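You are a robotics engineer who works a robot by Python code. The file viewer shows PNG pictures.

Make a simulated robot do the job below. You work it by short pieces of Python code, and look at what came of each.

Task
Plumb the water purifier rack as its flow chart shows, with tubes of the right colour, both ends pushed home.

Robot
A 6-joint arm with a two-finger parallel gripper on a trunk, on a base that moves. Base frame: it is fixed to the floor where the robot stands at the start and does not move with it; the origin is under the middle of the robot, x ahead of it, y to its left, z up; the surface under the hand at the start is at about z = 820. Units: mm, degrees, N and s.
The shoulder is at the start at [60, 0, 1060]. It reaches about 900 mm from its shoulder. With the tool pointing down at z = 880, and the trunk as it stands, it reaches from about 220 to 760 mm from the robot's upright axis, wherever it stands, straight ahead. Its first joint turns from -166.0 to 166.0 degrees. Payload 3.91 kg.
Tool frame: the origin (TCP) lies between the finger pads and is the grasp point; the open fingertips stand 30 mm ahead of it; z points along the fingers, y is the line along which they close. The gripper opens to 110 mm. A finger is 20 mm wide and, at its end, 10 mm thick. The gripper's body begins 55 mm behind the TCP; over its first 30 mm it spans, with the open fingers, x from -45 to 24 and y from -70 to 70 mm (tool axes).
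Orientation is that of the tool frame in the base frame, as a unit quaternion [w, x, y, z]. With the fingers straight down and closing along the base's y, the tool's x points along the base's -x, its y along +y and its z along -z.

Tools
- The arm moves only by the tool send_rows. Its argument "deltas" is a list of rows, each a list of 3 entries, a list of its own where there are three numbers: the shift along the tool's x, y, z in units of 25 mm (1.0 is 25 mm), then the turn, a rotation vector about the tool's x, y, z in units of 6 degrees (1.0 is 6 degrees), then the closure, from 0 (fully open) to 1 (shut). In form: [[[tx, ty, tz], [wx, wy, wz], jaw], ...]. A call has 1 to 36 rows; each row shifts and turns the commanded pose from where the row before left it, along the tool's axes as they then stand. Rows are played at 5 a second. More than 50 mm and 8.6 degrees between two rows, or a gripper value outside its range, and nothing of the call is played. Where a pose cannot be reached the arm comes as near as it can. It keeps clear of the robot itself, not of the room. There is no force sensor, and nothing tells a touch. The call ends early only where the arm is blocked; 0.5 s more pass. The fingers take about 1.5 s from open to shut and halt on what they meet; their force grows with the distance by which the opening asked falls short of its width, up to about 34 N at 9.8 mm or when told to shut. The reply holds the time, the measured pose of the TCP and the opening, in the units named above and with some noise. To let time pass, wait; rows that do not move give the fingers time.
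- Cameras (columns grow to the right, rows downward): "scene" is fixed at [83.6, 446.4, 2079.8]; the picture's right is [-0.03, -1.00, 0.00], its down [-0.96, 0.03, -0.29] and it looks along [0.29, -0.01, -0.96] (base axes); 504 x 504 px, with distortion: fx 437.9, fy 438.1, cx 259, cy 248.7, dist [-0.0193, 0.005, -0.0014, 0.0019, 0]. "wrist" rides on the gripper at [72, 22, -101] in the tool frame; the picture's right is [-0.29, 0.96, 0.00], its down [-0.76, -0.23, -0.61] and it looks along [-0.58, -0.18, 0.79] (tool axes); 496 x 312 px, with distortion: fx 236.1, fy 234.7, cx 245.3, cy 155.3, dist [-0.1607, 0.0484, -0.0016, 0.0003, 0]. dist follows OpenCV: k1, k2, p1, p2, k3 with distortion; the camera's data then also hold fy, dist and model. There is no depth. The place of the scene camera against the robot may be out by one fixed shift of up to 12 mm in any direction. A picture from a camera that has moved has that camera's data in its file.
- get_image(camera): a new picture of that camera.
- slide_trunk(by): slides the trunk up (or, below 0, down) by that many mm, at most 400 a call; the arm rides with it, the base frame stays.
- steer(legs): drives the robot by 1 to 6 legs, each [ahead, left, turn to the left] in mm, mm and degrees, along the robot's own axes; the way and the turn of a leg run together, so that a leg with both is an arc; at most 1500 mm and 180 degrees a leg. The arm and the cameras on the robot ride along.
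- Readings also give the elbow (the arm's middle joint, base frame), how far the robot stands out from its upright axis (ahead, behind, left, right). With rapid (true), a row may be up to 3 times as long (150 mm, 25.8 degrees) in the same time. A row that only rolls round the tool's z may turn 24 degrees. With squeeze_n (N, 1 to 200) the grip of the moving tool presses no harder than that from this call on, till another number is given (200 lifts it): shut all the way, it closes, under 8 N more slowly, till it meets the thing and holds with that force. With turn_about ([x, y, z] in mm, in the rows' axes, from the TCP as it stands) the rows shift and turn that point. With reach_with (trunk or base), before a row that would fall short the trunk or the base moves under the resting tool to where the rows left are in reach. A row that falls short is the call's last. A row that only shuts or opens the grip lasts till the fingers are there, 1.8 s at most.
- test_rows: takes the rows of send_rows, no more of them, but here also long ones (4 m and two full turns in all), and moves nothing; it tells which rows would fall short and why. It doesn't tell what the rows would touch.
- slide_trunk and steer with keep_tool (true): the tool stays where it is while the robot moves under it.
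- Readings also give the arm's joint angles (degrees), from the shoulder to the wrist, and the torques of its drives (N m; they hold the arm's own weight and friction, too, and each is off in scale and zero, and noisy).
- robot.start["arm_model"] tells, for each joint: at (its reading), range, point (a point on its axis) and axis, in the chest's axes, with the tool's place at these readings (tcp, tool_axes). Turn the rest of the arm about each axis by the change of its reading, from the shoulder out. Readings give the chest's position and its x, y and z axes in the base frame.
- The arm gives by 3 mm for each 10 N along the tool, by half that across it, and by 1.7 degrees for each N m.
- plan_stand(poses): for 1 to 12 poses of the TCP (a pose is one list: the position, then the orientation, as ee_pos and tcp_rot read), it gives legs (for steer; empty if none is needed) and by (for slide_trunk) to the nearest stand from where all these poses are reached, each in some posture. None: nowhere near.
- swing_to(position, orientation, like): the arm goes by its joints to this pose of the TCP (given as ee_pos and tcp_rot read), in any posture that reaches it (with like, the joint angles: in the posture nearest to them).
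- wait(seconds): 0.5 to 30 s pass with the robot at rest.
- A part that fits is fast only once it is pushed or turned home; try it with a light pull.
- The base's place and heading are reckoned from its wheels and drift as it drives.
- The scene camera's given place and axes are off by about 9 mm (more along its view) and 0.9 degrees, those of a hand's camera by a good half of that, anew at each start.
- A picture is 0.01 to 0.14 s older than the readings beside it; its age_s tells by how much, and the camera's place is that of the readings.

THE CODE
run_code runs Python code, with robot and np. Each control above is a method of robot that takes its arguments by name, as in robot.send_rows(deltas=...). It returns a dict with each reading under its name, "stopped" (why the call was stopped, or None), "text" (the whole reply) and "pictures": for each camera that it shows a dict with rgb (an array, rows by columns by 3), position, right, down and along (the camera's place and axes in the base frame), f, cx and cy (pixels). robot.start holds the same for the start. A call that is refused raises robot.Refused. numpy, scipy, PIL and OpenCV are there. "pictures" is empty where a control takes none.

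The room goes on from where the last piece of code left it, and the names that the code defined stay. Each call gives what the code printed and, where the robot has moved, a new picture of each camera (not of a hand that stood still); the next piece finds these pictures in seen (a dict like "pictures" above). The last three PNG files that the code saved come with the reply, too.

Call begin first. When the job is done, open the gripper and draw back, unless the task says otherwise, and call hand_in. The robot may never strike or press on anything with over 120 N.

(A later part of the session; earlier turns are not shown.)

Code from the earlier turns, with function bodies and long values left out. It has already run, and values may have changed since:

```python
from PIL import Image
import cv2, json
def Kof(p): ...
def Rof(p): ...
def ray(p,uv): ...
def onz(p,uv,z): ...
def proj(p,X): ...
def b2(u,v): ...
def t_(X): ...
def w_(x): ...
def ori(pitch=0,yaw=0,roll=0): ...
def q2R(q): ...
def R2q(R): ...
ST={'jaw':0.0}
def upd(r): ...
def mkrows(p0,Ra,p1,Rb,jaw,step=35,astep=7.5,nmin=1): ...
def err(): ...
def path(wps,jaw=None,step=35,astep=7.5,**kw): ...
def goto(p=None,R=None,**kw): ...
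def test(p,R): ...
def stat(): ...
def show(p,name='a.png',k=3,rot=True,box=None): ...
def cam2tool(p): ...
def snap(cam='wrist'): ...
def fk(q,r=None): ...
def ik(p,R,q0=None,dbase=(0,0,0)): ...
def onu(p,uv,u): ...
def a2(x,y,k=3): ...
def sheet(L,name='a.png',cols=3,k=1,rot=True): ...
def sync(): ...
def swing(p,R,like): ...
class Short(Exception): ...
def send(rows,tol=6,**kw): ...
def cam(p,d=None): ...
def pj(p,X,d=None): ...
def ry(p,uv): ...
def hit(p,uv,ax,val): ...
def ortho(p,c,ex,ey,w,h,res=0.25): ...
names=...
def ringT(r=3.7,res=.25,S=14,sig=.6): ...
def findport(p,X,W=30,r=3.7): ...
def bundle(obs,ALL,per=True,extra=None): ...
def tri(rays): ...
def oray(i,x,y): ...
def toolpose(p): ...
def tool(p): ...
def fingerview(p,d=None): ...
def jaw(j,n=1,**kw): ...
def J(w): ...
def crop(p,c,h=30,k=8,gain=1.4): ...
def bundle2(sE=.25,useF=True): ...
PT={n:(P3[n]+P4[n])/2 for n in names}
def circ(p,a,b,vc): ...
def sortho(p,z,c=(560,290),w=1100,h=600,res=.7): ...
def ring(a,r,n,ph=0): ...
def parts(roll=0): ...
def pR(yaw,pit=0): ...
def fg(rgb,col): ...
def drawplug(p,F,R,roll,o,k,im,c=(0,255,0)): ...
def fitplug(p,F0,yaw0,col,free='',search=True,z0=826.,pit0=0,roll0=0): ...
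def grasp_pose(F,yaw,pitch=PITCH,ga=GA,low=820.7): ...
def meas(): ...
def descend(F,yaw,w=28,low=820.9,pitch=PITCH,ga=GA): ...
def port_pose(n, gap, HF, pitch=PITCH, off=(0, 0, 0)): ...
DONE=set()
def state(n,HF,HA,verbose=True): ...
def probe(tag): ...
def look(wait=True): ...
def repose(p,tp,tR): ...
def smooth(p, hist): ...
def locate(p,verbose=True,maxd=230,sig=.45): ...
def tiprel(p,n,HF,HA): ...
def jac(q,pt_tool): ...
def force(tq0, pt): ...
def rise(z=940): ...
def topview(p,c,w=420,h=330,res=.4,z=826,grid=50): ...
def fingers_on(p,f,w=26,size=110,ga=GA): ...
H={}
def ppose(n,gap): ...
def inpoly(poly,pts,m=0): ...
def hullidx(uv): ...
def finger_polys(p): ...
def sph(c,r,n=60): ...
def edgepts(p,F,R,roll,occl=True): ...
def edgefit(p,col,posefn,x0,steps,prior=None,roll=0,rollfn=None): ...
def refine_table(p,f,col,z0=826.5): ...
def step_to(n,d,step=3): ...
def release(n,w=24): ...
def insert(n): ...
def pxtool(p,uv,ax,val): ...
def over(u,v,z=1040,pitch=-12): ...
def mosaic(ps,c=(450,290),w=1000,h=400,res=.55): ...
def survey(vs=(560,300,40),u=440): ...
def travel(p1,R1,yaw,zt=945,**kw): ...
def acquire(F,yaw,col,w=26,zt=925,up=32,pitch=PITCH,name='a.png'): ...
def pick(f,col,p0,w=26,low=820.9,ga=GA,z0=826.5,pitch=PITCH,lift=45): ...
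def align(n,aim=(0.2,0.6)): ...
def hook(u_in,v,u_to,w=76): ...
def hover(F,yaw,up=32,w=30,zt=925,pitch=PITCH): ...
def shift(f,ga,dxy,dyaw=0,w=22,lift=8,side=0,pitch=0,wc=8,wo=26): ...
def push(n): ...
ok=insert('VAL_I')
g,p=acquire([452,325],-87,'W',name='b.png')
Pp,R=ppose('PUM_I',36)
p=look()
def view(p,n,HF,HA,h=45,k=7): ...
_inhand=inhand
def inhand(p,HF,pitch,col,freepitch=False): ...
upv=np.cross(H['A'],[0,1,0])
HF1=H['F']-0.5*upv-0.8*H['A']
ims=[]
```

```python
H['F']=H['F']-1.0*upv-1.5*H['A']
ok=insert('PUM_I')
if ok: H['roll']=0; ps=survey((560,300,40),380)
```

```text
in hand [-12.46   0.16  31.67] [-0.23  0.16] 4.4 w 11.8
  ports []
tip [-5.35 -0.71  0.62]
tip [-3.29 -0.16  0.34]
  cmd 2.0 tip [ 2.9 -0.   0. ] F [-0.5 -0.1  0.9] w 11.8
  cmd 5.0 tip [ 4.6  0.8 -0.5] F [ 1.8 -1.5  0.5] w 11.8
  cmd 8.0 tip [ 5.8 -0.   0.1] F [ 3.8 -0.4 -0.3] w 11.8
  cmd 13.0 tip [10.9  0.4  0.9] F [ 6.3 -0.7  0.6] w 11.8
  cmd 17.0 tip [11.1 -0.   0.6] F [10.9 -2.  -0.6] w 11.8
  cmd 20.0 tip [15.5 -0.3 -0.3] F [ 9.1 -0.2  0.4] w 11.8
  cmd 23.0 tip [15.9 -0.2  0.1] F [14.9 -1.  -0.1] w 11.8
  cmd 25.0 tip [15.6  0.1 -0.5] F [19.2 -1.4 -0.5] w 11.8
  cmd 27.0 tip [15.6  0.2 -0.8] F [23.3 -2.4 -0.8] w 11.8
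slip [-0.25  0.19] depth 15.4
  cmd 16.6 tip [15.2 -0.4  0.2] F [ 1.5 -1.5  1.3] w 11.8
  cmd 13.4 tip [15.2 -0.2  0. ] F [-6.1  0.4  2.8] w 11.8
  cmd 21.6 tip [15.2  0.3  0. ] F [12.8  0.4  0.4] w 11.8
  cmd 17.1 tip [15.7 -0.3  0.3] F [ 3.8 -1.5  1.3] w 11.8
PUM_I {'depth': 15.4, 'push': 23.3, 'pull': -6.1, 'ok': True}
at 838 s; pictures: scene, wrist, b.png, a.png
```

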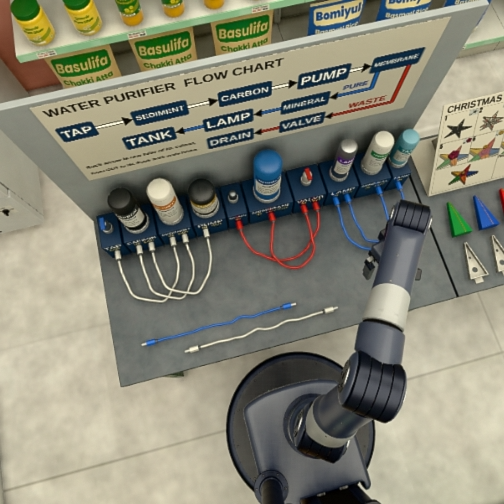

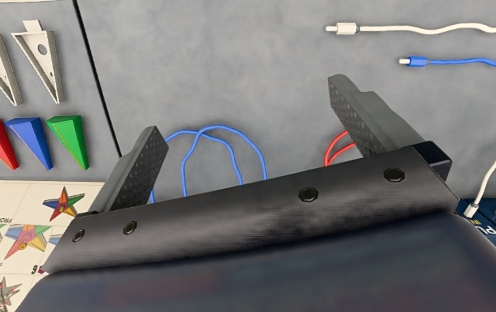

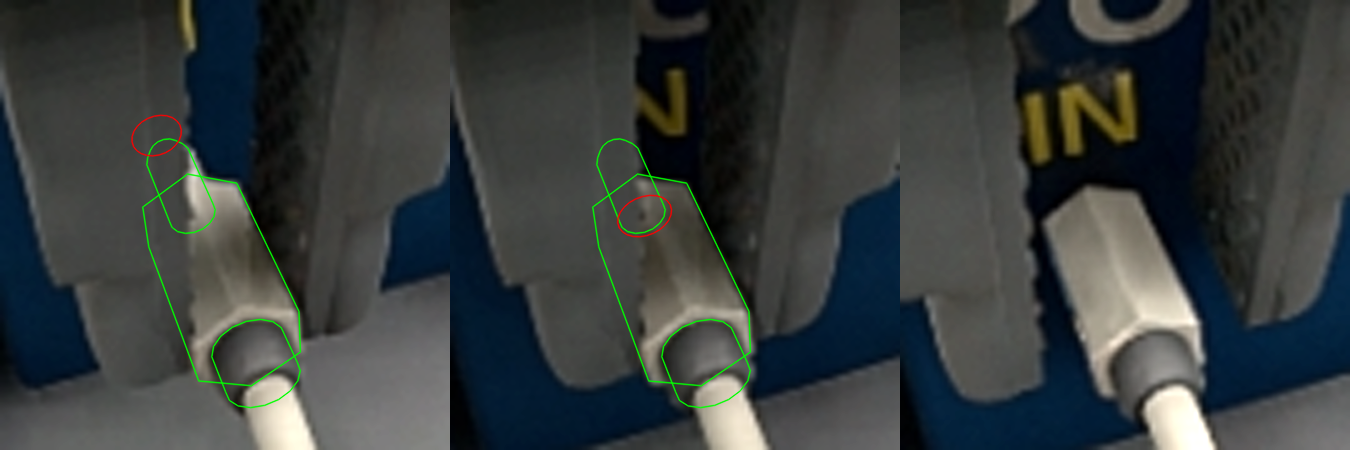

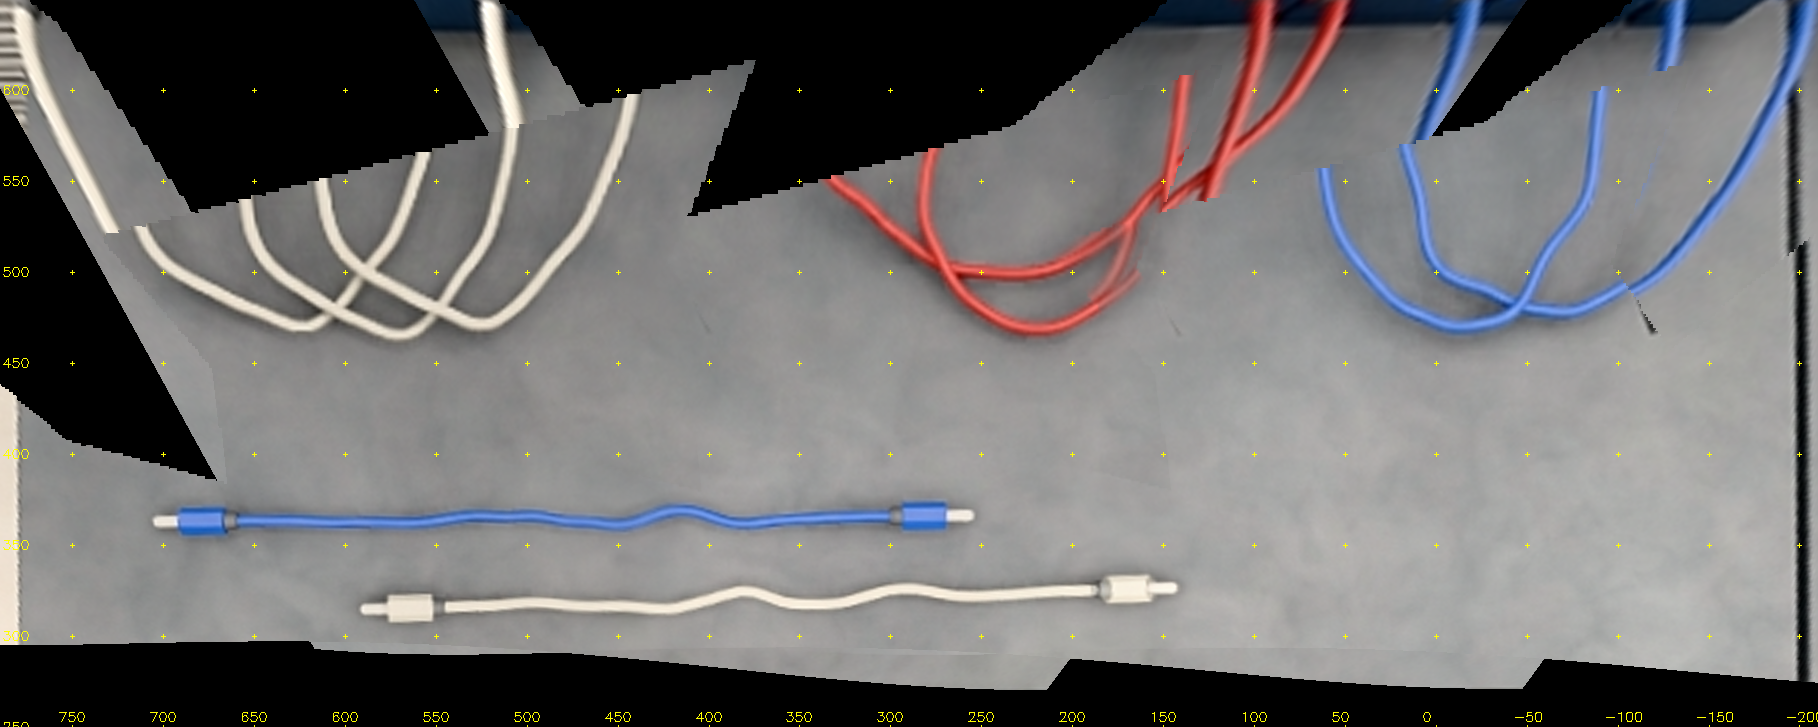

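```python
g,p=acquire([366,269],-90,'B',name='b.png',zt=950)
assert g['score']>5
ims=pick(g,'B',p,lift=50)
Pp,R=ppose('MIN_I',36)
path([([385,120,920],ori(10,-80),20),([470,20,945],ori(15,-50),18),([565,-33,945],ori(15,-10),15),(Pp+[0,0,30],R,12)]); p=look(); stat()
sheet(ims+[view(p,None,H['F'],H['A'],k=5)],cols=4)
```

```text
region [365.38 268.87 826.5 ] -89.7 384 edge [365.4  269.14 826.5 ] -89.7 5.8
pre-close HF [-14.64   0.5   30.89] HA [-0.96 -0.    0.27] score 5.2 off [-2.14 -1.09  1.15] F [-0.2  0.2 -0.2] [0.1 0.3 0.4]
width 13.4 13.4
p [576.07 -39.3  925.  ] err [-3.14 -0.82 -0.91] [-0.43  0.24 -0.03] w 13.4 J [35.3, 51.5, 0.0, 50.0, 8.9, 66.3, -37.6] t 858.5
at 859 s; pictures: scene, wrist, b.png, a.png
```

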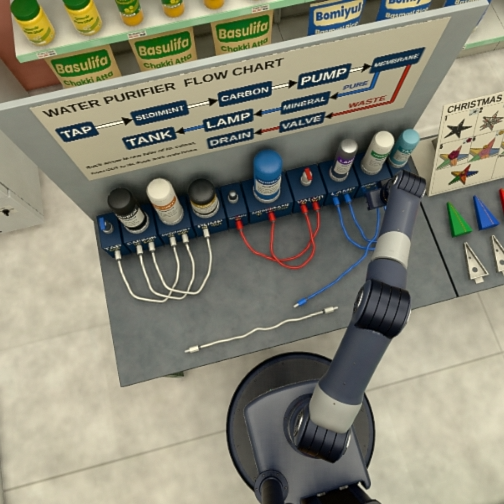

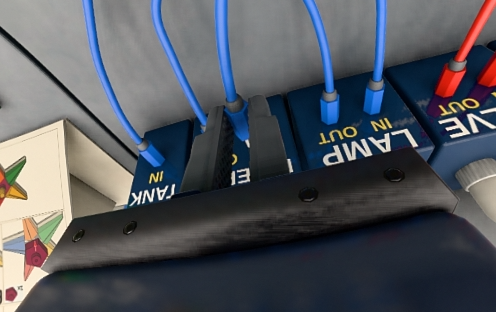

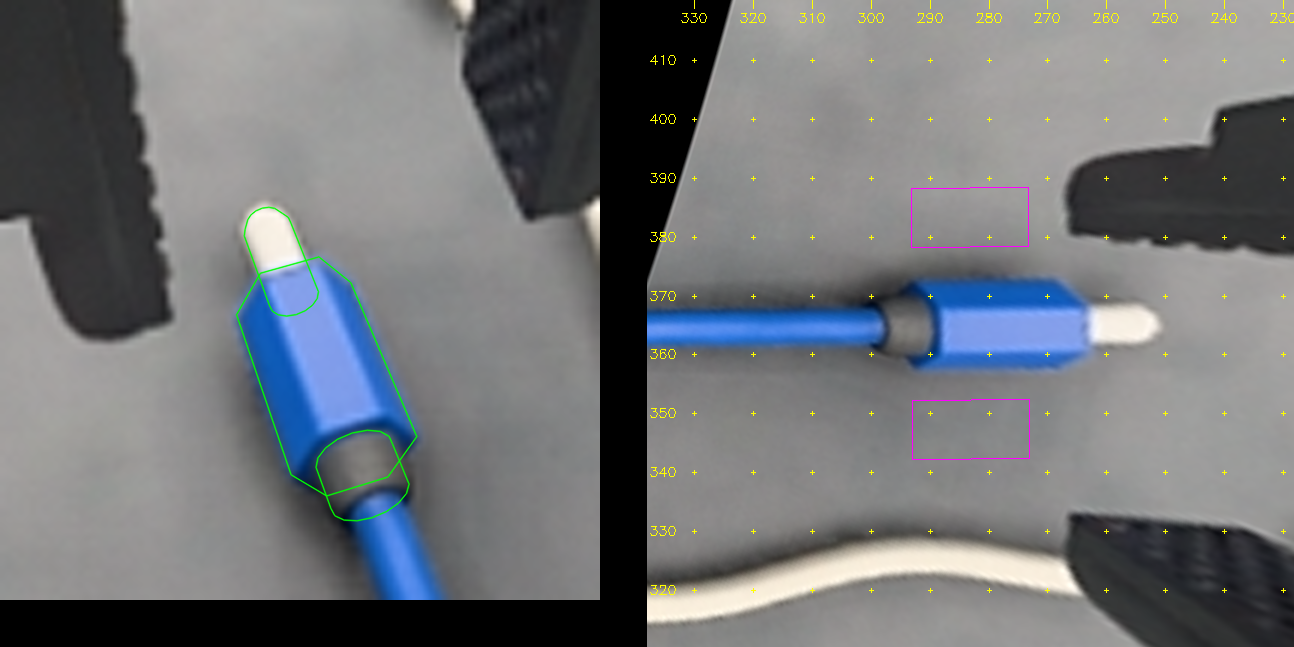

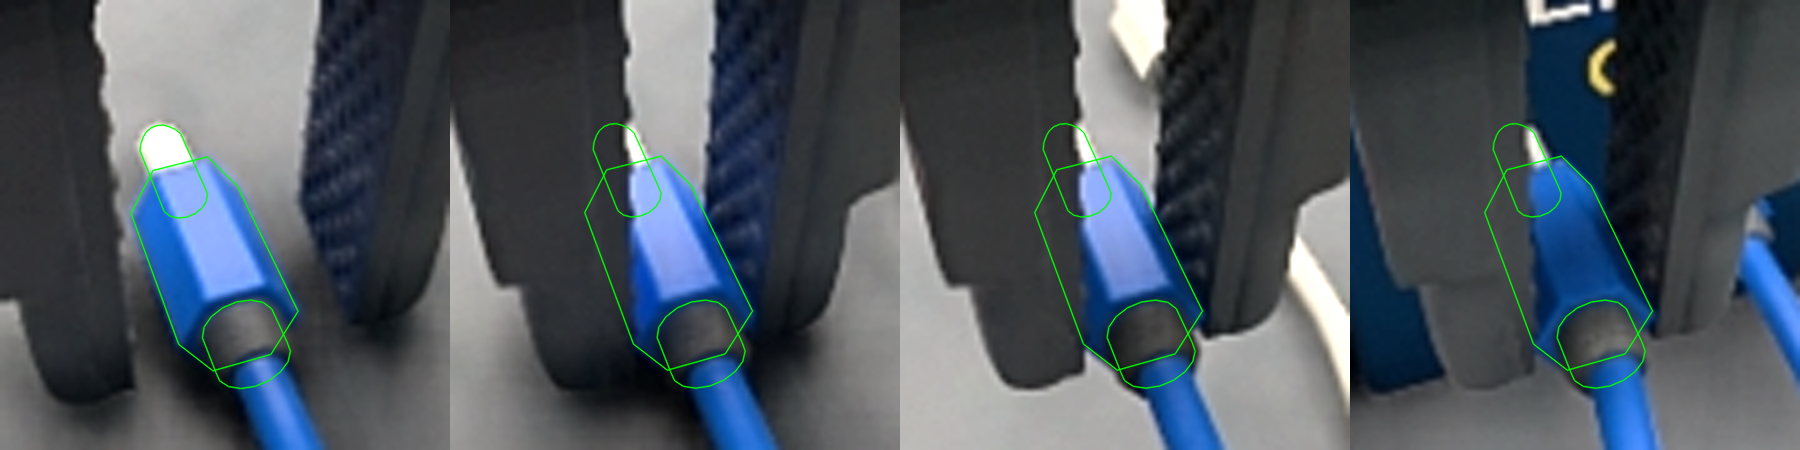

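```python
ST['cp']=ST['cp']+[-1.8,-.6,.3]
Pp,R=ppose('MIN_I',32); goto(Pp,R,step=8)
ok=insert('MIN_I')
if ok:
    p=over(390,200,1000,-8); Image.fromarray(topview(p,(410,200),500,300)).save('a.png')
```

```text
in hand [-14.12   0.03  30.75] [-0.54  0.03] 4.07 w 13.4
  ports []
tip [-5.22 -0.38  0.07]
tip [-3.27  0.1   0.22]
  cmd 2.0 tip [ 3.2 -0.8  0. ] F [-0.2  0.1  0.3] w 13.4
  cmd 5.0 tip [ 5.4 -1.4 -0.8] F [2.2 0.8 2.3] w 13.4
  cmd 8.0 tip [ 8.8 -0.2 -0.5] F [3.4 0.8 2.2] w 13.4
  cmd 13.0 tip [11.2 -0.1 -0.5] F [ 8.4 -0.8  2.4] w 13.4
  cmd 17.0 tip [15.2 -0.8 -0.1] F [ 9.6 -0.2  1.9] w 13.4
  cmd 20.0 tip [16.  -0.2 -1.4] F [10.8  0.1  2.3] w 13.4
  cmd 23.0 tip [15.8 -0.6 -1.4] F [15.9 -0.8  2.4] w 13.4
  cmd 25.0 tip [16.  -0.1 -1.1] F [20.8 -2.2  2.2] w 13.4
slip [-0.03  0.03] depth 16.0
  cmd 17.0 tip [15.9 -0.3 -0.4] F [5.6 0.3 2.3] w 13.4
  cmd 13.8 tip [16.  -0.7 -1.4] F [-3.1  0.8  4. ] w 13.4
  cmd 22.0 tip [16.  -1.4 -0.9] F [13.4 -0.3  3.5] w 13.4
  cmd 17.5 tip [15.7 -0.5 -1.1] F [2.7 1.1 3.1] w 13.4
MIN_I {'depth': 16.0, 'push': 20.8, 'pull': -3.1, 'ok': True}
at 884 s; pictures: scene, wrist, b.png, a.png
```

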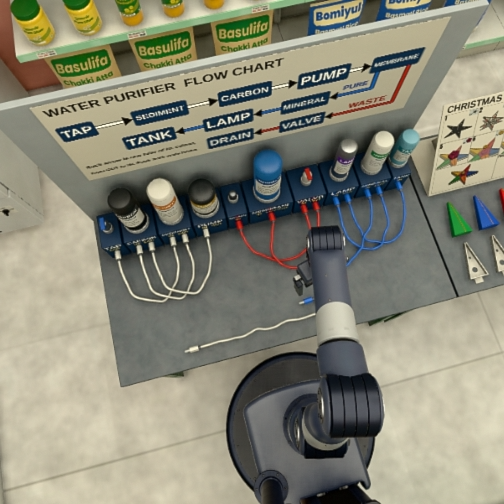

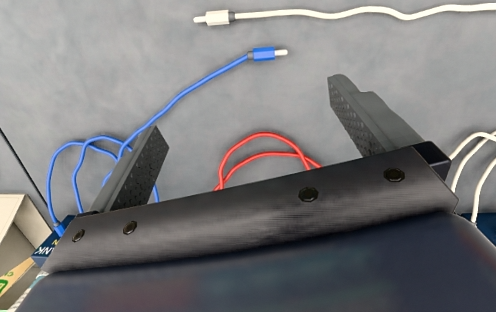

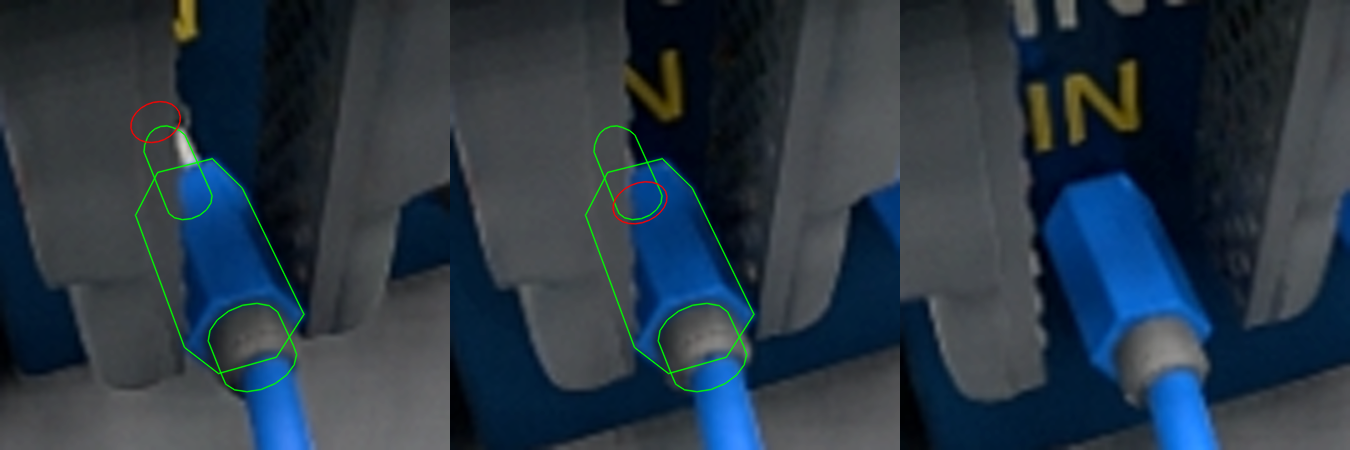

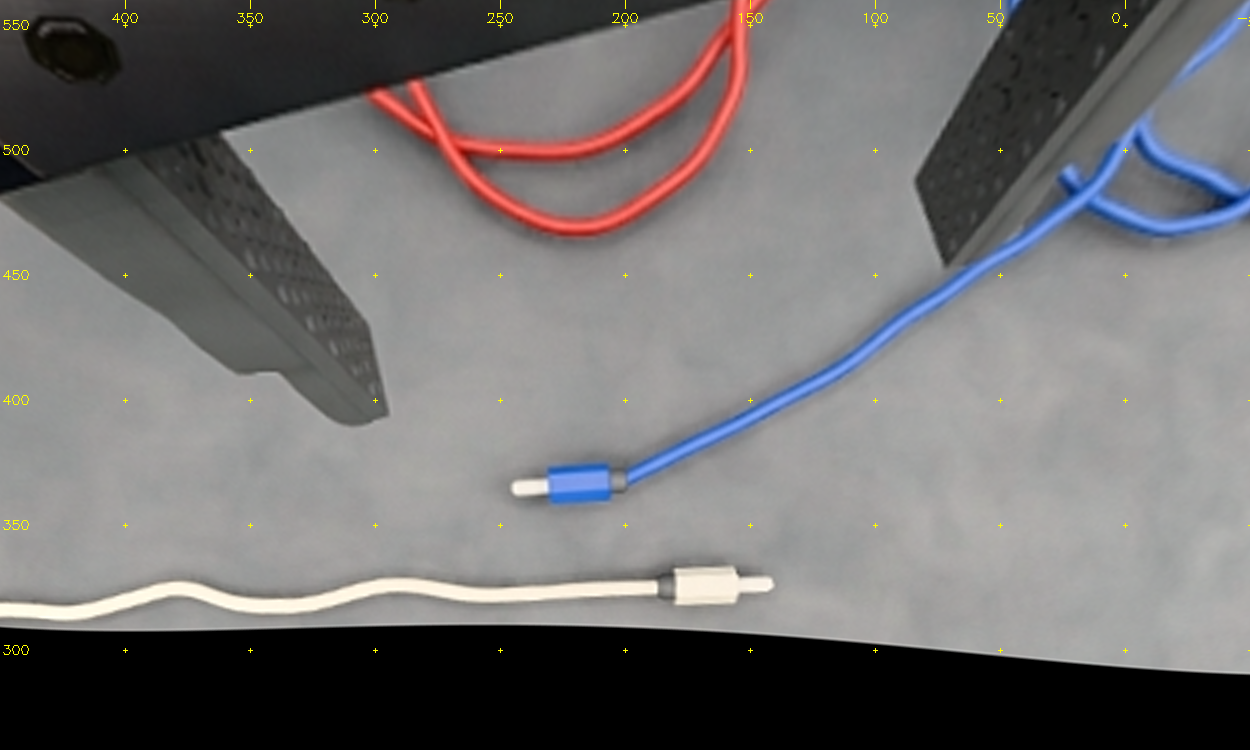

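```python
g,p=acquire([366,230],93,'B',name='b.png')
assert g['score']>5
ims=pick(g,'B',p,lift=45)
Pp,R=ppose('MEM_P',36)
path([([400,205,940],ori(12,80),18),([490,215,950],ori(15,45),18),([565,222,940],ori(15,10),15),(Pp+[0,0,30],R,12)]); p=look(); stat()
sheet(ims+[view(p,None,H['F'],H['A'],k=5)],cols=4)
```

```text
region [365.34 232.22 826.5 ] 93.8 387 edge [365.33 232.14 826.5 ] 93.9 6.04
pre-close HF [-13.73  -0.02  30.4 ] HA [-0.97  0.    0.26] score 5.2 off [-0.46 -0.49  0.19] F [ 0.4  0.2 -0.6] [ 0.2  0.5 -1.7]
width 13.4 13.4
p [578.87 220.64 923.9 ] err [-0.1  -1.64 -1.74] [-0.33  0.11 -0.01] w 13.4 J [9.3, 36.9, 0.0, 75.7, 2.5, 52.7, -10.3] t 901.4
at 901 s; pictures: scene, wrist, b.png, a.png
```

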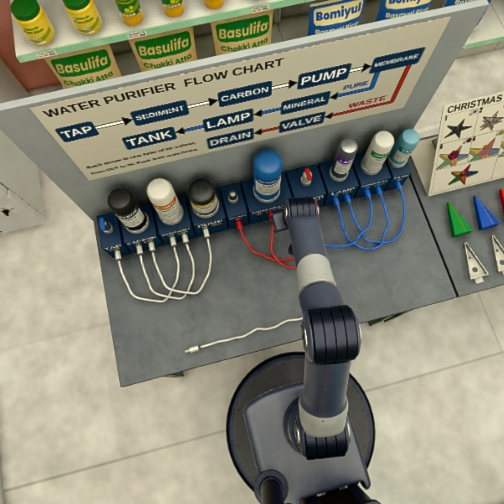

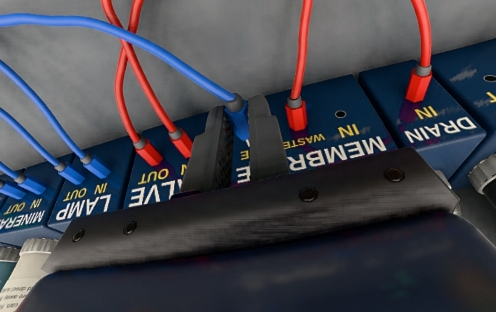

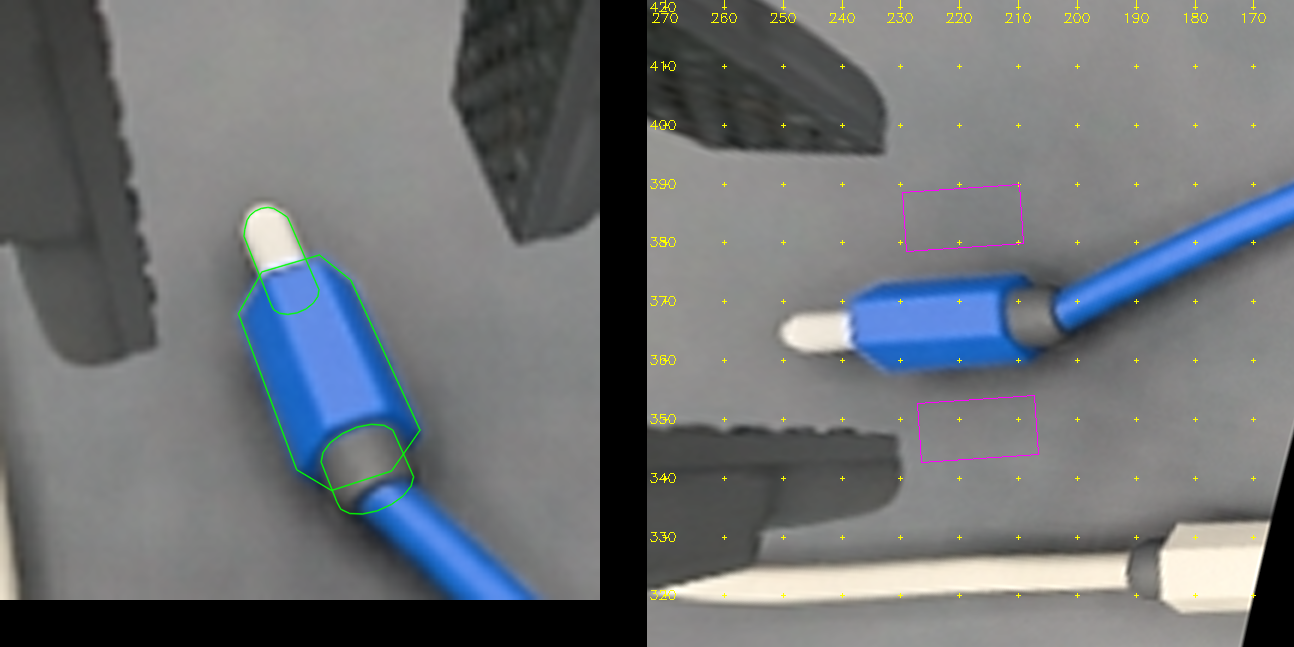

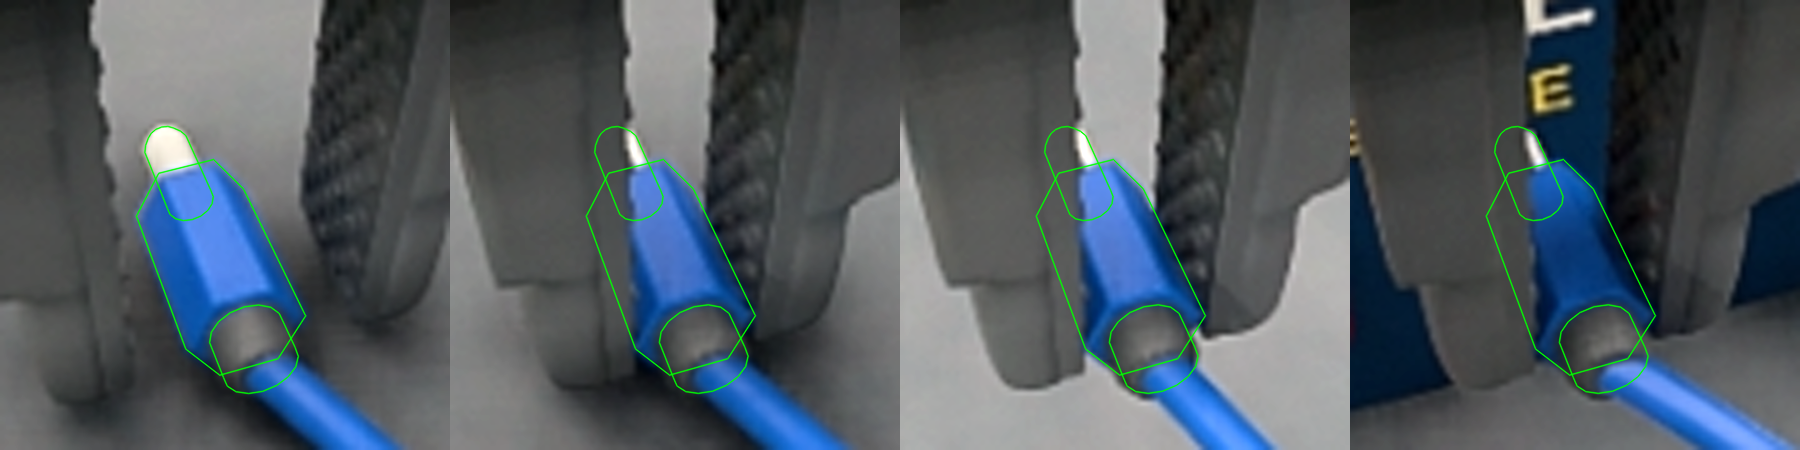

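```python
Pp,R=ppose('MEM_P',32); goto(Pp,R,step=8)
ok=insert('MEM_P')
if ok:
    print(ik(*grasp_pose([326,156,826.5],-90),q0=[20,25,0,110,-15,50,80]))
    g,p=acquire([326,156],-89,'W',zt=950); stat()
```

```text
in hand [-13.94   0.29  30.46] [0.22 0.29] 3.63 w 13.4
  ports [('MEM_I', [0.0, 0.8])]
tip [-5.54 -0.22  0.15]
tip [-2.93  0.24  0.49]
  cmd 2.0 tip [ 1.1 -0.   1.2] F [ 0.1  0.1 -0.1] w 13.4
  cmd 5.0 tip [ 3.8 -0.1  0.2] F [1.8 0.8 2.1] w 13.4
  cmd 8.0 tip [7.  0.6 0.7] F [2.7 1.5 1.6] w 13.4
  cmd 13.0 tip [9.9 0.2 0.1] F [6.3 2.  0.6] w 13.4
  cmd 17.0 tip [10.9 -0.7  0.2] F [11.5  1.  -1.2] w 13.4
  cmd 20.0 tip [14.5  0.9  0.6] F [9.1 1.5 1. ] w 13.4
  cmd 23.0 tip [15.1  0.1  0.4] F [14.1  0.5 -1.1] w 13.4
  cmd 25.0 tip [14.7  0.5  1.1] F [18.5 -0.6 -2.1] w 13.4
  cmd 27.0 tip [15.1  0.4  0.1] F [23.1  0.2 -2.5] w 13.4
slip [-0.16  0.25] depth 14.9
  cmd 16.1 tip [15.5 -0.7  0.4] F [-1.6 -1.4 -0.5] w 13.4
  cmd 12.9 tip [15.8 -0.8 -0.1] F [-8.8 -0.5  0.3] w 13.4
  cmd 21.1 tip [15.1 -0.4 -0.2] F [ 7.2 -1.9 -2. ] w 13.4
  cmd 16.6 tip [15.9 -0.9 -0.4] F [-1.8 -3.4 -0.4] w 13.4
MEM_P {'depth': 14.9, 'push': 23.1, 'pull': -8.8, 'ok': True}
(array([ 14.,  20.,  -0., 119., -23.,  40.,  95.]), np.float64(0.0))
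region [325.98 155.48 826.5 ] -88.3 298 edge [326.13 156.32 826.5 ] -88.6 5.21
p [324.64 176.68 887.2 ] err [-1.   -0.22  2.93] [-0.06  0.02 -0.14] w 35.3 J [13.6, 14.6, 0.0, 117.2, -20.5, 46.5, 90.3] t 930.1
at 930 s; pictures: scene, wrist, b.png, a.png
```

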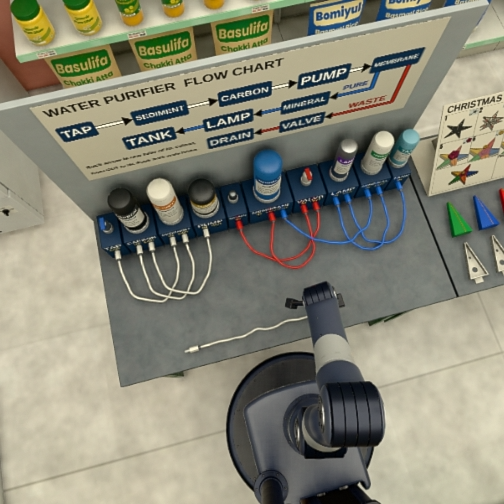

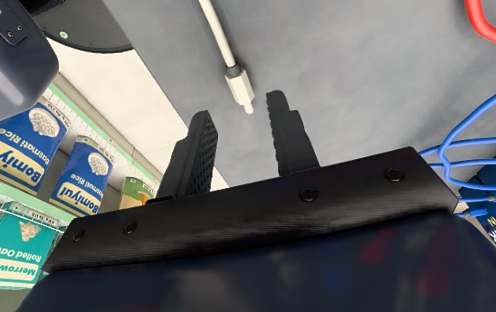

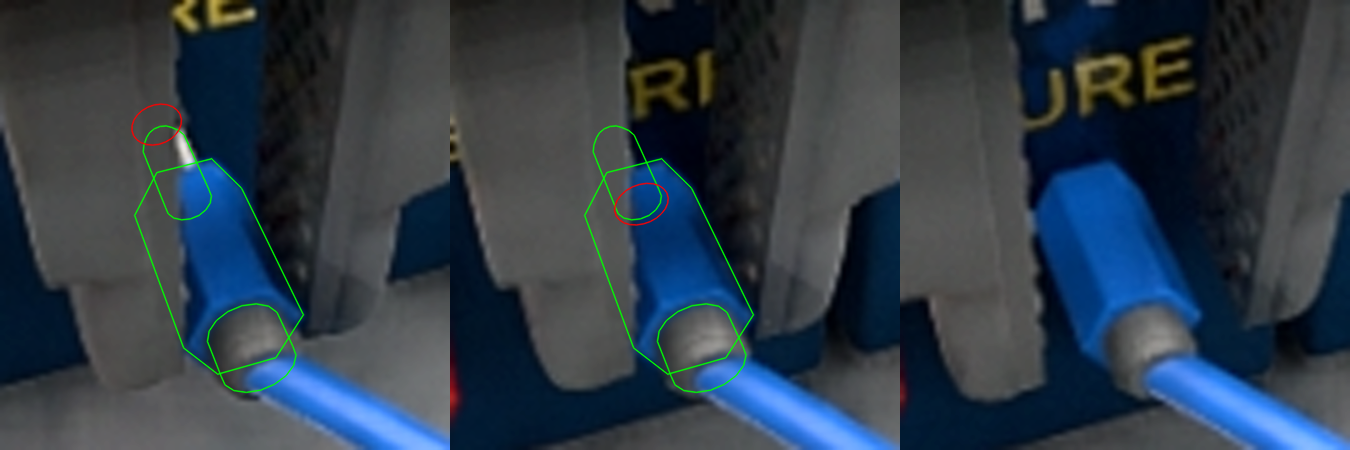

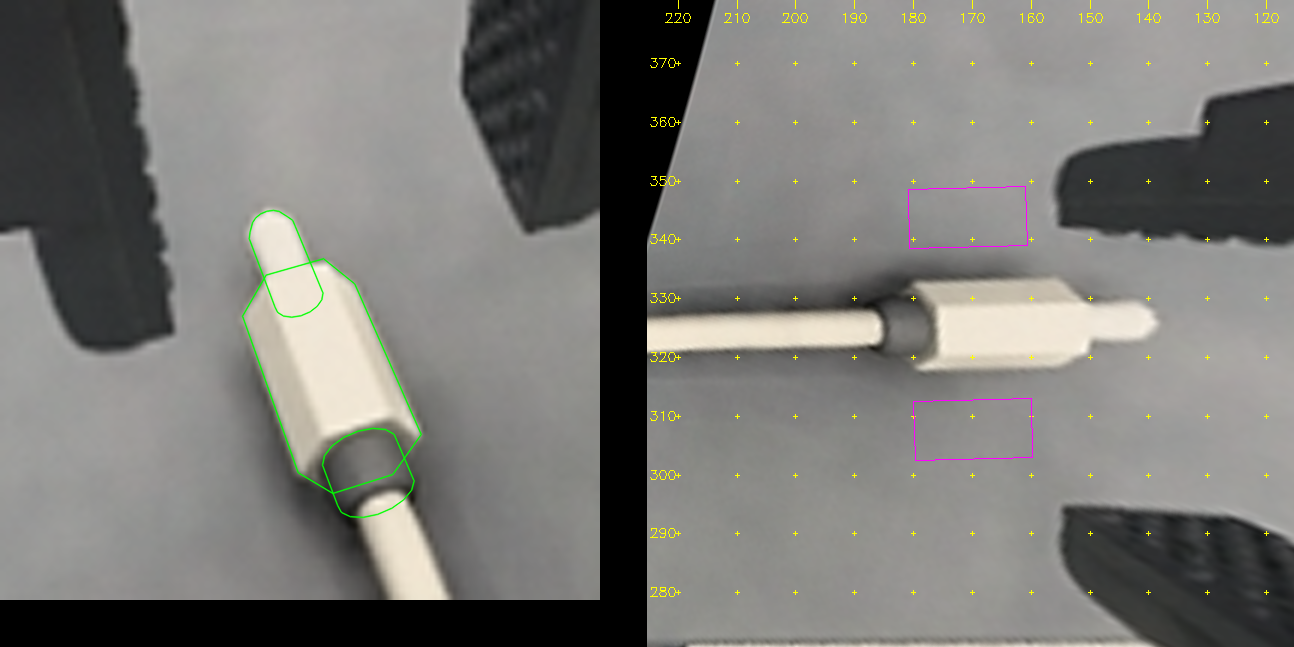

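```python
ims=pick(g,'W',p,lift=55)
Pp,R=ppose('MEM_I',36)
path([([400,190,935],ori(12,-70),18),([490,225,950],ori(15,-45),18),([565,285,940],ori(15,-12),15),(Pp+[0,0,30],R,12)]); p=look(); stat()
sheet(ims+[view(p,None,H['F'],H['A'],k=5)],cols=4)
```

```text
pre-close HF [-12.99  -0.91  30.44] HA [-0.97  0.    0.26] score 5.0 off [-2.32 -0.37  1.7 ] F [-0.2 -0.2 -0.2] [-0.3 -0.1 -1. ]
width 13.5 13.5
p [577.49 293.89 923.9 ] err [-1.83 -0.41 -1.95] [-0.07  0.31 -0.09] w 13.5 J [1.1, 35.9, 0.0, 77.4, 0.1, 51.9, -0.7] t 944.7
at 945 s; pictures: scene, wrist, a.png
```

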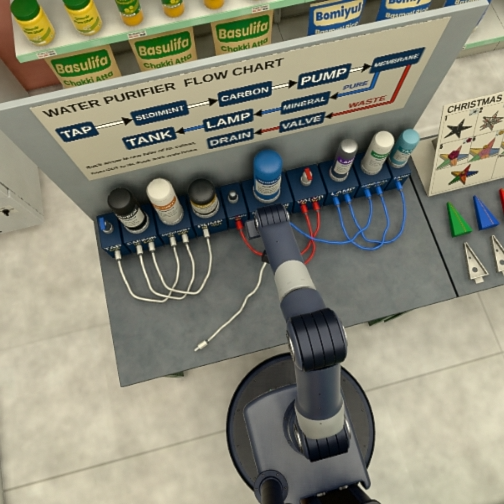

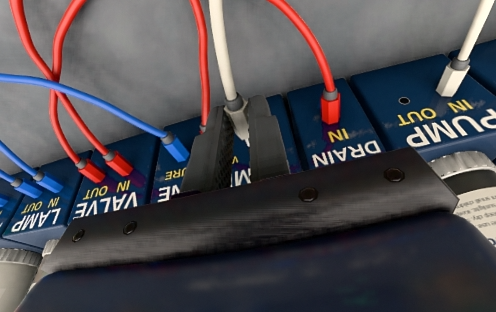

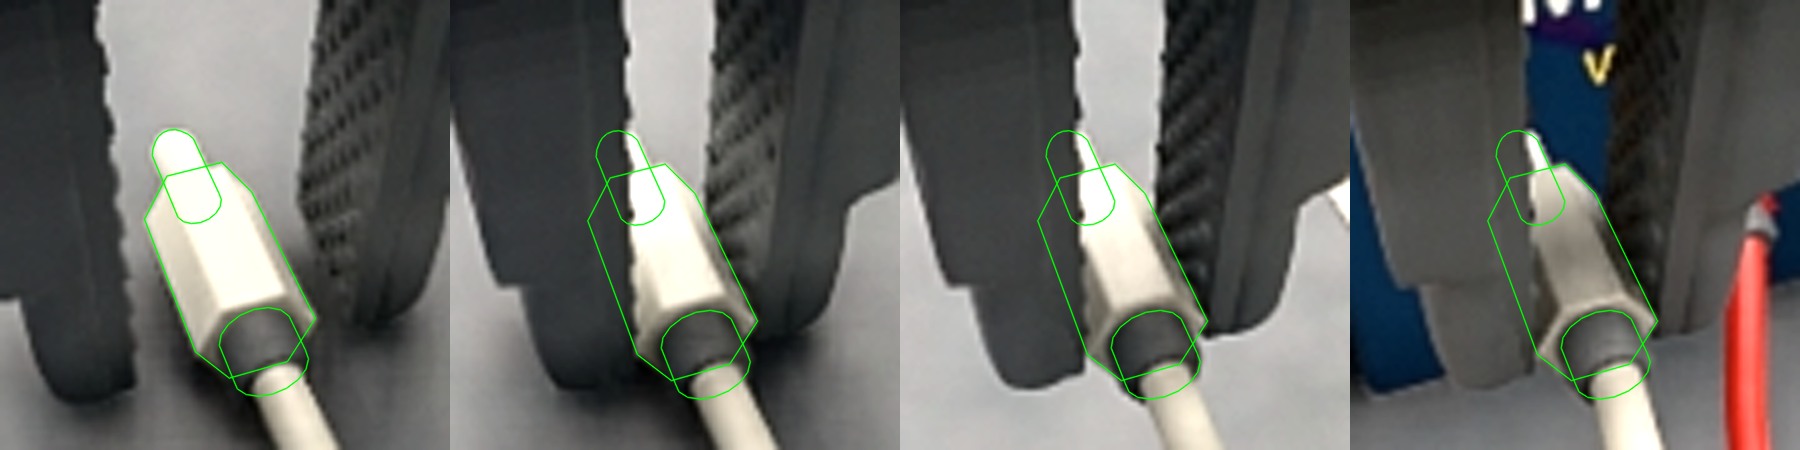

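```python
Pp,R=ppose('MEM_I',27); path([(Pp+[0,0,28],R,8),(Pp,R,7)])
ok=insert('MEM_I')
if ok:
    p=over(360,480,1000,-8); Image.fromarray(topview(p,(390,480),500,300)).save('a.png')
```

```text
in hand [-13.23   0.14  30.5 ] [0.25 0.14] 4.36 w 13.5
  ports [('PUM_O', [-0.2, -0.2])]
tip [-4.77 -0.21  0.37]
tip [-3.44  0.21  0.53]
  cmd 2.0 tip [1.8 0.2 0.6] F [-0.  -0.1 -0. ] w 13.5
  cmd 5.0 tip [ 4.4  0.1 -0.4] F [2.  0.5 2.2] w 13.5
  cmd 8.0 tip [ 6.4  0.3 -0.1] F [4.1 0.4 1.6] w 13.5
  cmd 13.0 tip [10.3  0.2 -0.3] F [6.3 0.  1.4] w 13.5
  cmd 17.0 tip [11.3 -0.7 -0.2] F [10.5  0.9  0.7] w 13.5
  cmd 20.0 tip [14.7 -0.5  0.4] F [8.8 1.1 0.9] w 13.5
  cmd 23.0 tip [15.3 -0.1 -0.3] F [15.9 -0.1  0.6] w 13.5
  cmd 25.0 tip [15.3 -0.4 -0.7] F [18.7  1.  -0.2] w 13.5
  cmd 27.0 tip [15.6 -0.3  0.5] F [22.9  0.8 -2.4] w 13.5
slip [-0.11  0.16] depth 15.5
  cmd 16.6 tip [15.2  0.1  0.4] F [2.9 1.  1.9] w 13.5
  cmd 13.4 tip [15.9 -0.1  0.3] F [-4.9  0.4  3. ] w 13.5
  cmd 21.6 tip [16.2  0.  -0.4] F [10.3  0.9  2.4] w 13.5
  cmd 17.1 tip [16.4 -0.5  0.2] F [1.9 1.1 1.4] w 13.5
MEM_I {'depth': 15.5, 'push': 22.9, 'pull': -4.9, 'ok': True}
at 972 s; pictures: scene, wrist, b.png, a.png
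```

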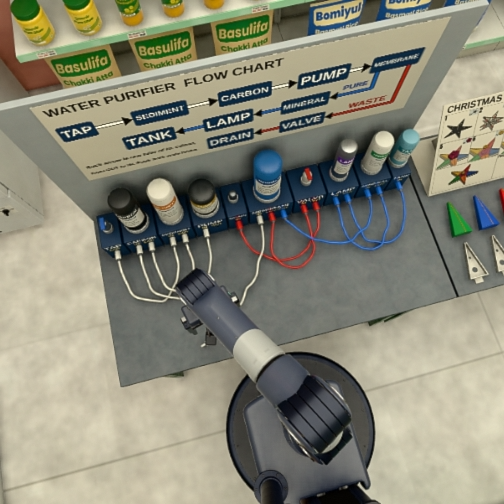

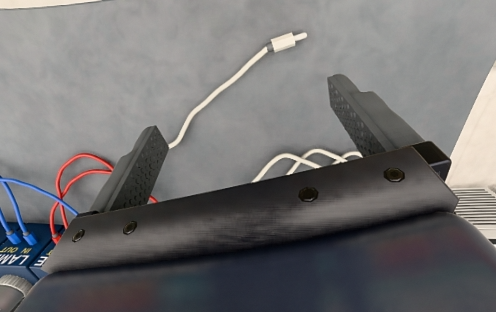

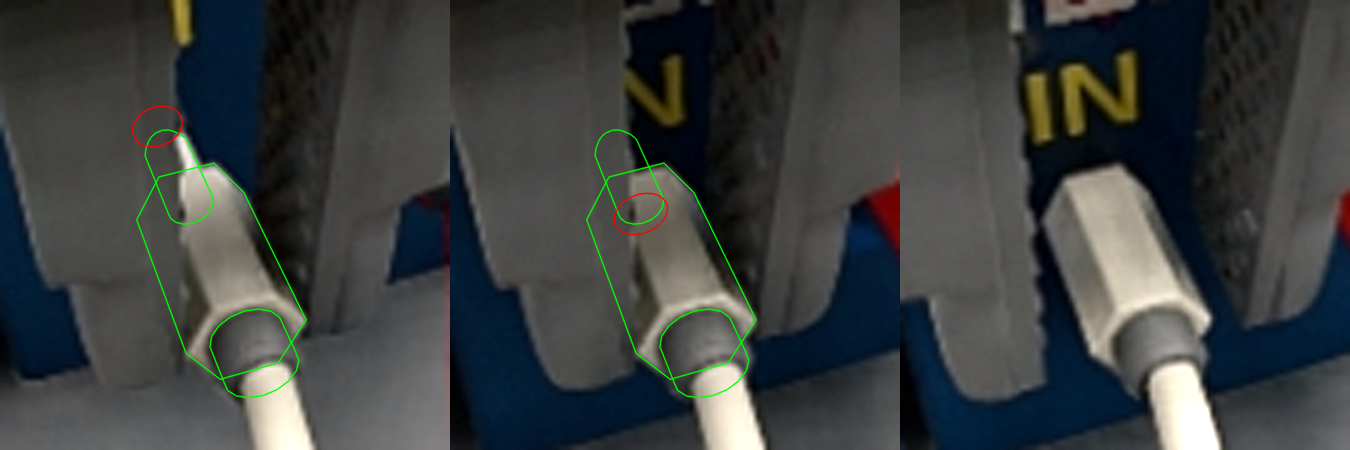

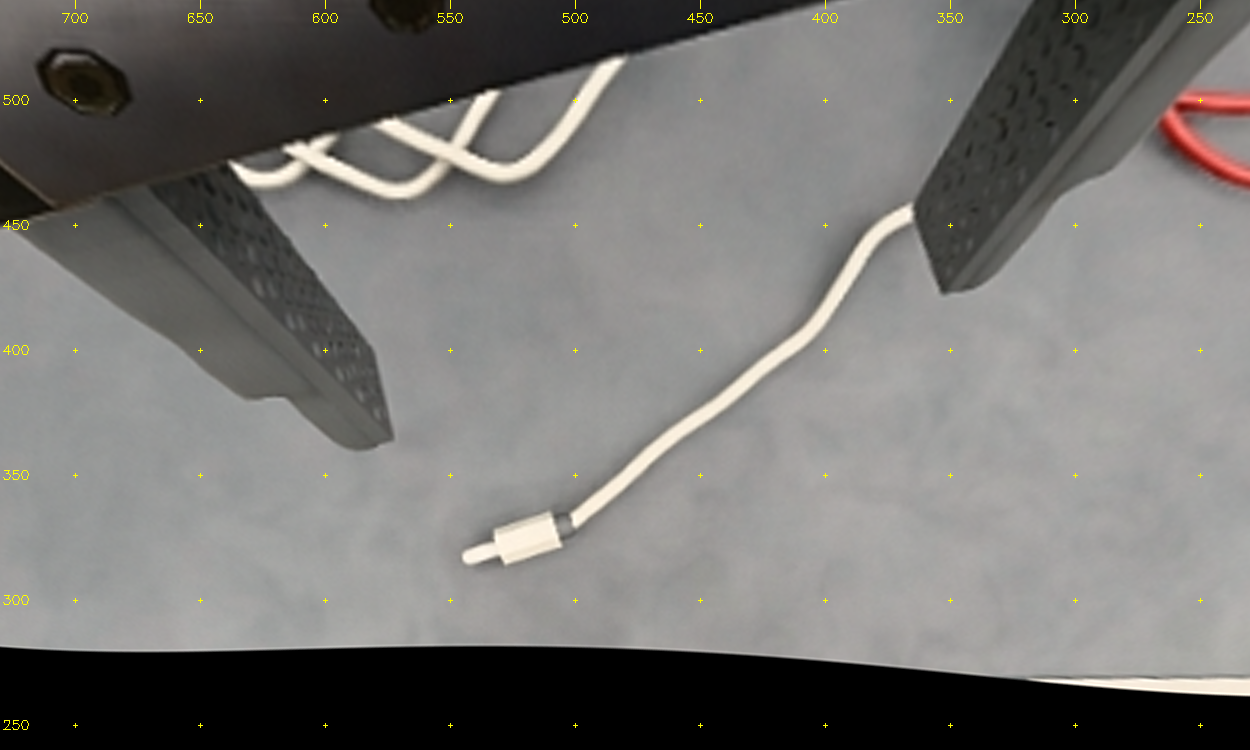

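```python
g,p=acquire([321,530],109,'W',name='b.png')
assert g['score']>4.5
ims=pick(g,'W',p,lift=45)
Pp,R=ppose('PUM_O',30)
path([([400,520,925],ori(12,70),18),([490,480,945],ori(15,30),18),([565,428,940],ori(15,4),15),(Pp+[0,0,30],R,12)]); p=look(); stat()
sheet(ims+[view(p,None,H['F'],H['A'],k=5)],cols=4)
```

```text
region [321.44 531.38 826.5 ] 107.8 323 edge [321.57 530.85 826.5 ] 107.7 5.76
pre-close HF [-13.73   0.33  29.97] HA [-0.97  0.    0.25] score 5.8 off [-1.17 -0.66 -1.96] F [-0.1  0.1 -0.9] [-0.   0.5 -1.4]
width 13.4 13.4
p [582.64 418.08 922.9 ] err [-1.49 -2.12 -2.29] [-0.49  0.49 -0.28] w 13.4 J [-13.4, 39.0, 0.0, 72.5, -4.9, 54.4, 16.3] t 990.3
at 990 s; pictures: scene, wrist, b.png, a.png
```

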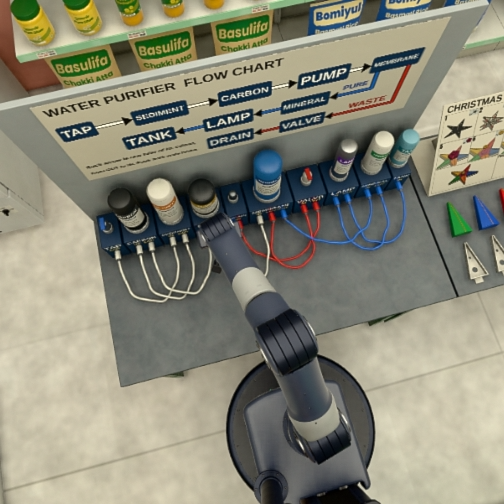

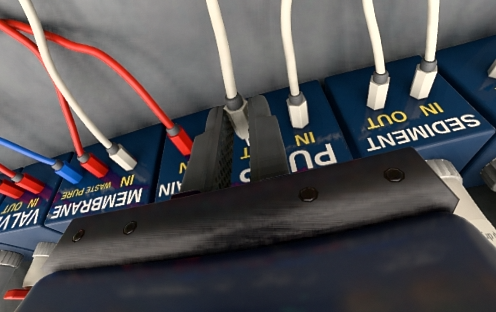

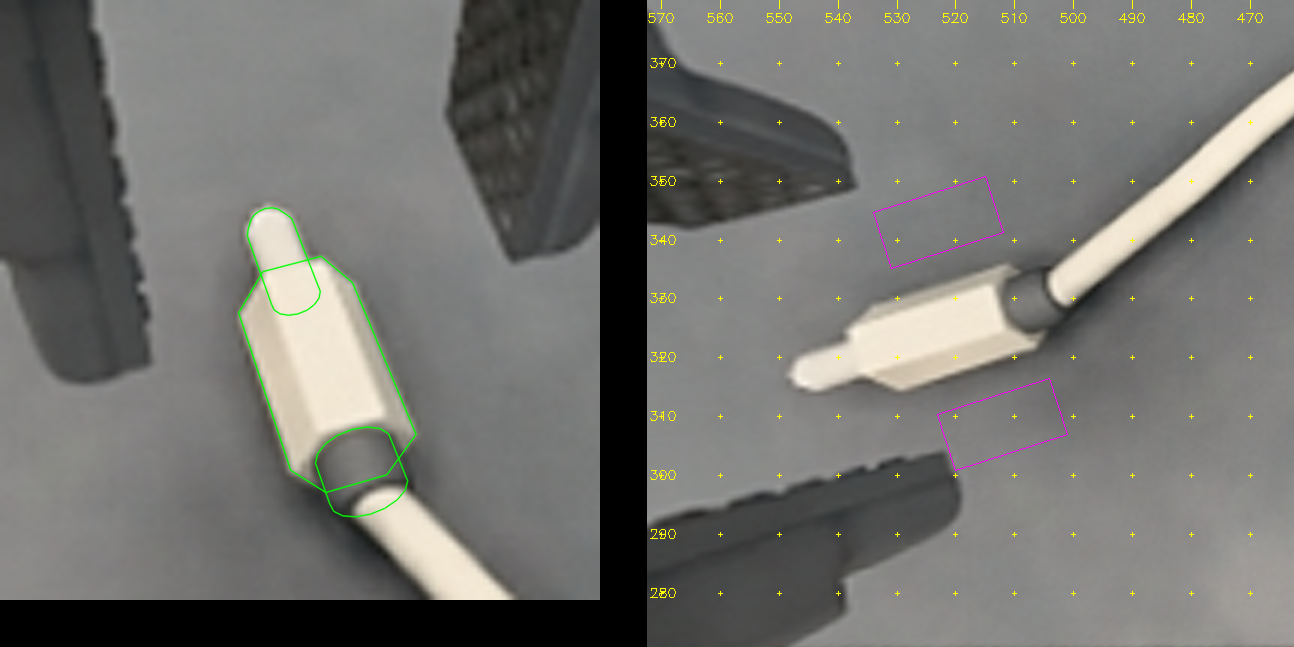

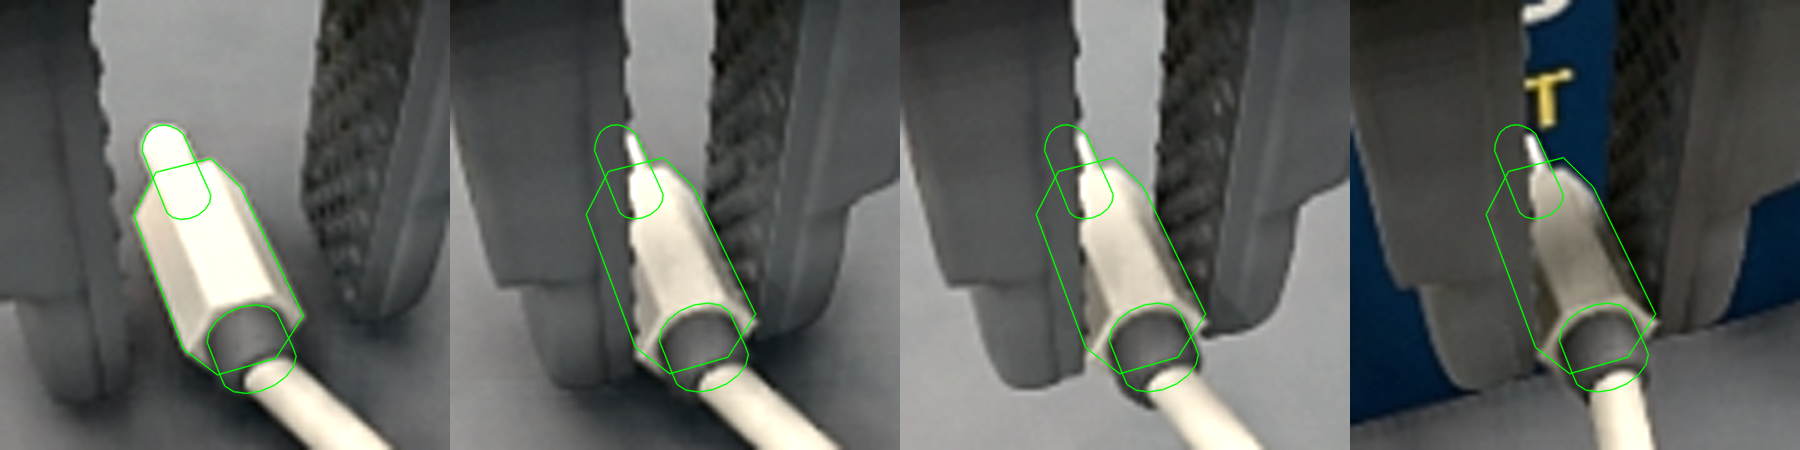

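```python
Pp,R=ppose('PUM_O',29); goto(Pp,R,step=7)
ok=insert('PUM_O')
print(ok,sorted(set(names)-DONE))
```

```text
in hand [-12.44   0.41  29.63] [-1.33  0.41] 4.08 w 13.4
  ports []
tip [-5.1  -0.58 -0.02]
tip [-3.28 -0.13  0.1 ]
  cmd 2.0 tip [ 2.  -0.1  1.2] F [ 0.6 -1.6 -0.3] w 13.4
  cmd 5.0 tip [ 3.5 -0.5  0.5] F [ 3.9 -1.6 -1.4] w 13.4
  cmd 8.0 tip [7.4 0.2 0.4] F [ 3.2 -1.2 -2.5] w 13.4
  cmd 13.0 tip [ 9.4 -0.7  0.7] F [ 9.  -1.6 -1.9] w 13.4
  cmd 17.0 tip [14.7  0.7  0.4] F [ 9.2 -2.9 -1.2] w 13.4
  cmd 20.0 tip [13.8  0.3  1.2] F [13.4 -2.  -1.5] w 13.4
  cmd 23.0 tip [14.  -0.2  0.9] F [21.3 -4.6 -2.6] w 13.4
slip [-0.19  0.47] depth 13.8
  cmd 15.0 tip [14.   0.2  1.3] F [ 3.2 -3.8 -1. ] w 13.4
  cmd 11.8 tip [14.1 -0.2  0.7] F [-2.1 -2.5 -0.2] w 13.4
  cmd 20.0 tip [14.  -0.4  1.3] F [13.6 -2.  -3.5] w 13.4
  cmd 15.5 tip [14.3  0.6  1. ] F [ 4.5 -2.1 -2.7] w 13.4
PUM_O {'depth': 13.8, 'push': 21.3, 'pull': -2.1, 'ok': False}
False ['PUM_O']
at 1009 s; pictures: scene, wrist, b.png
```

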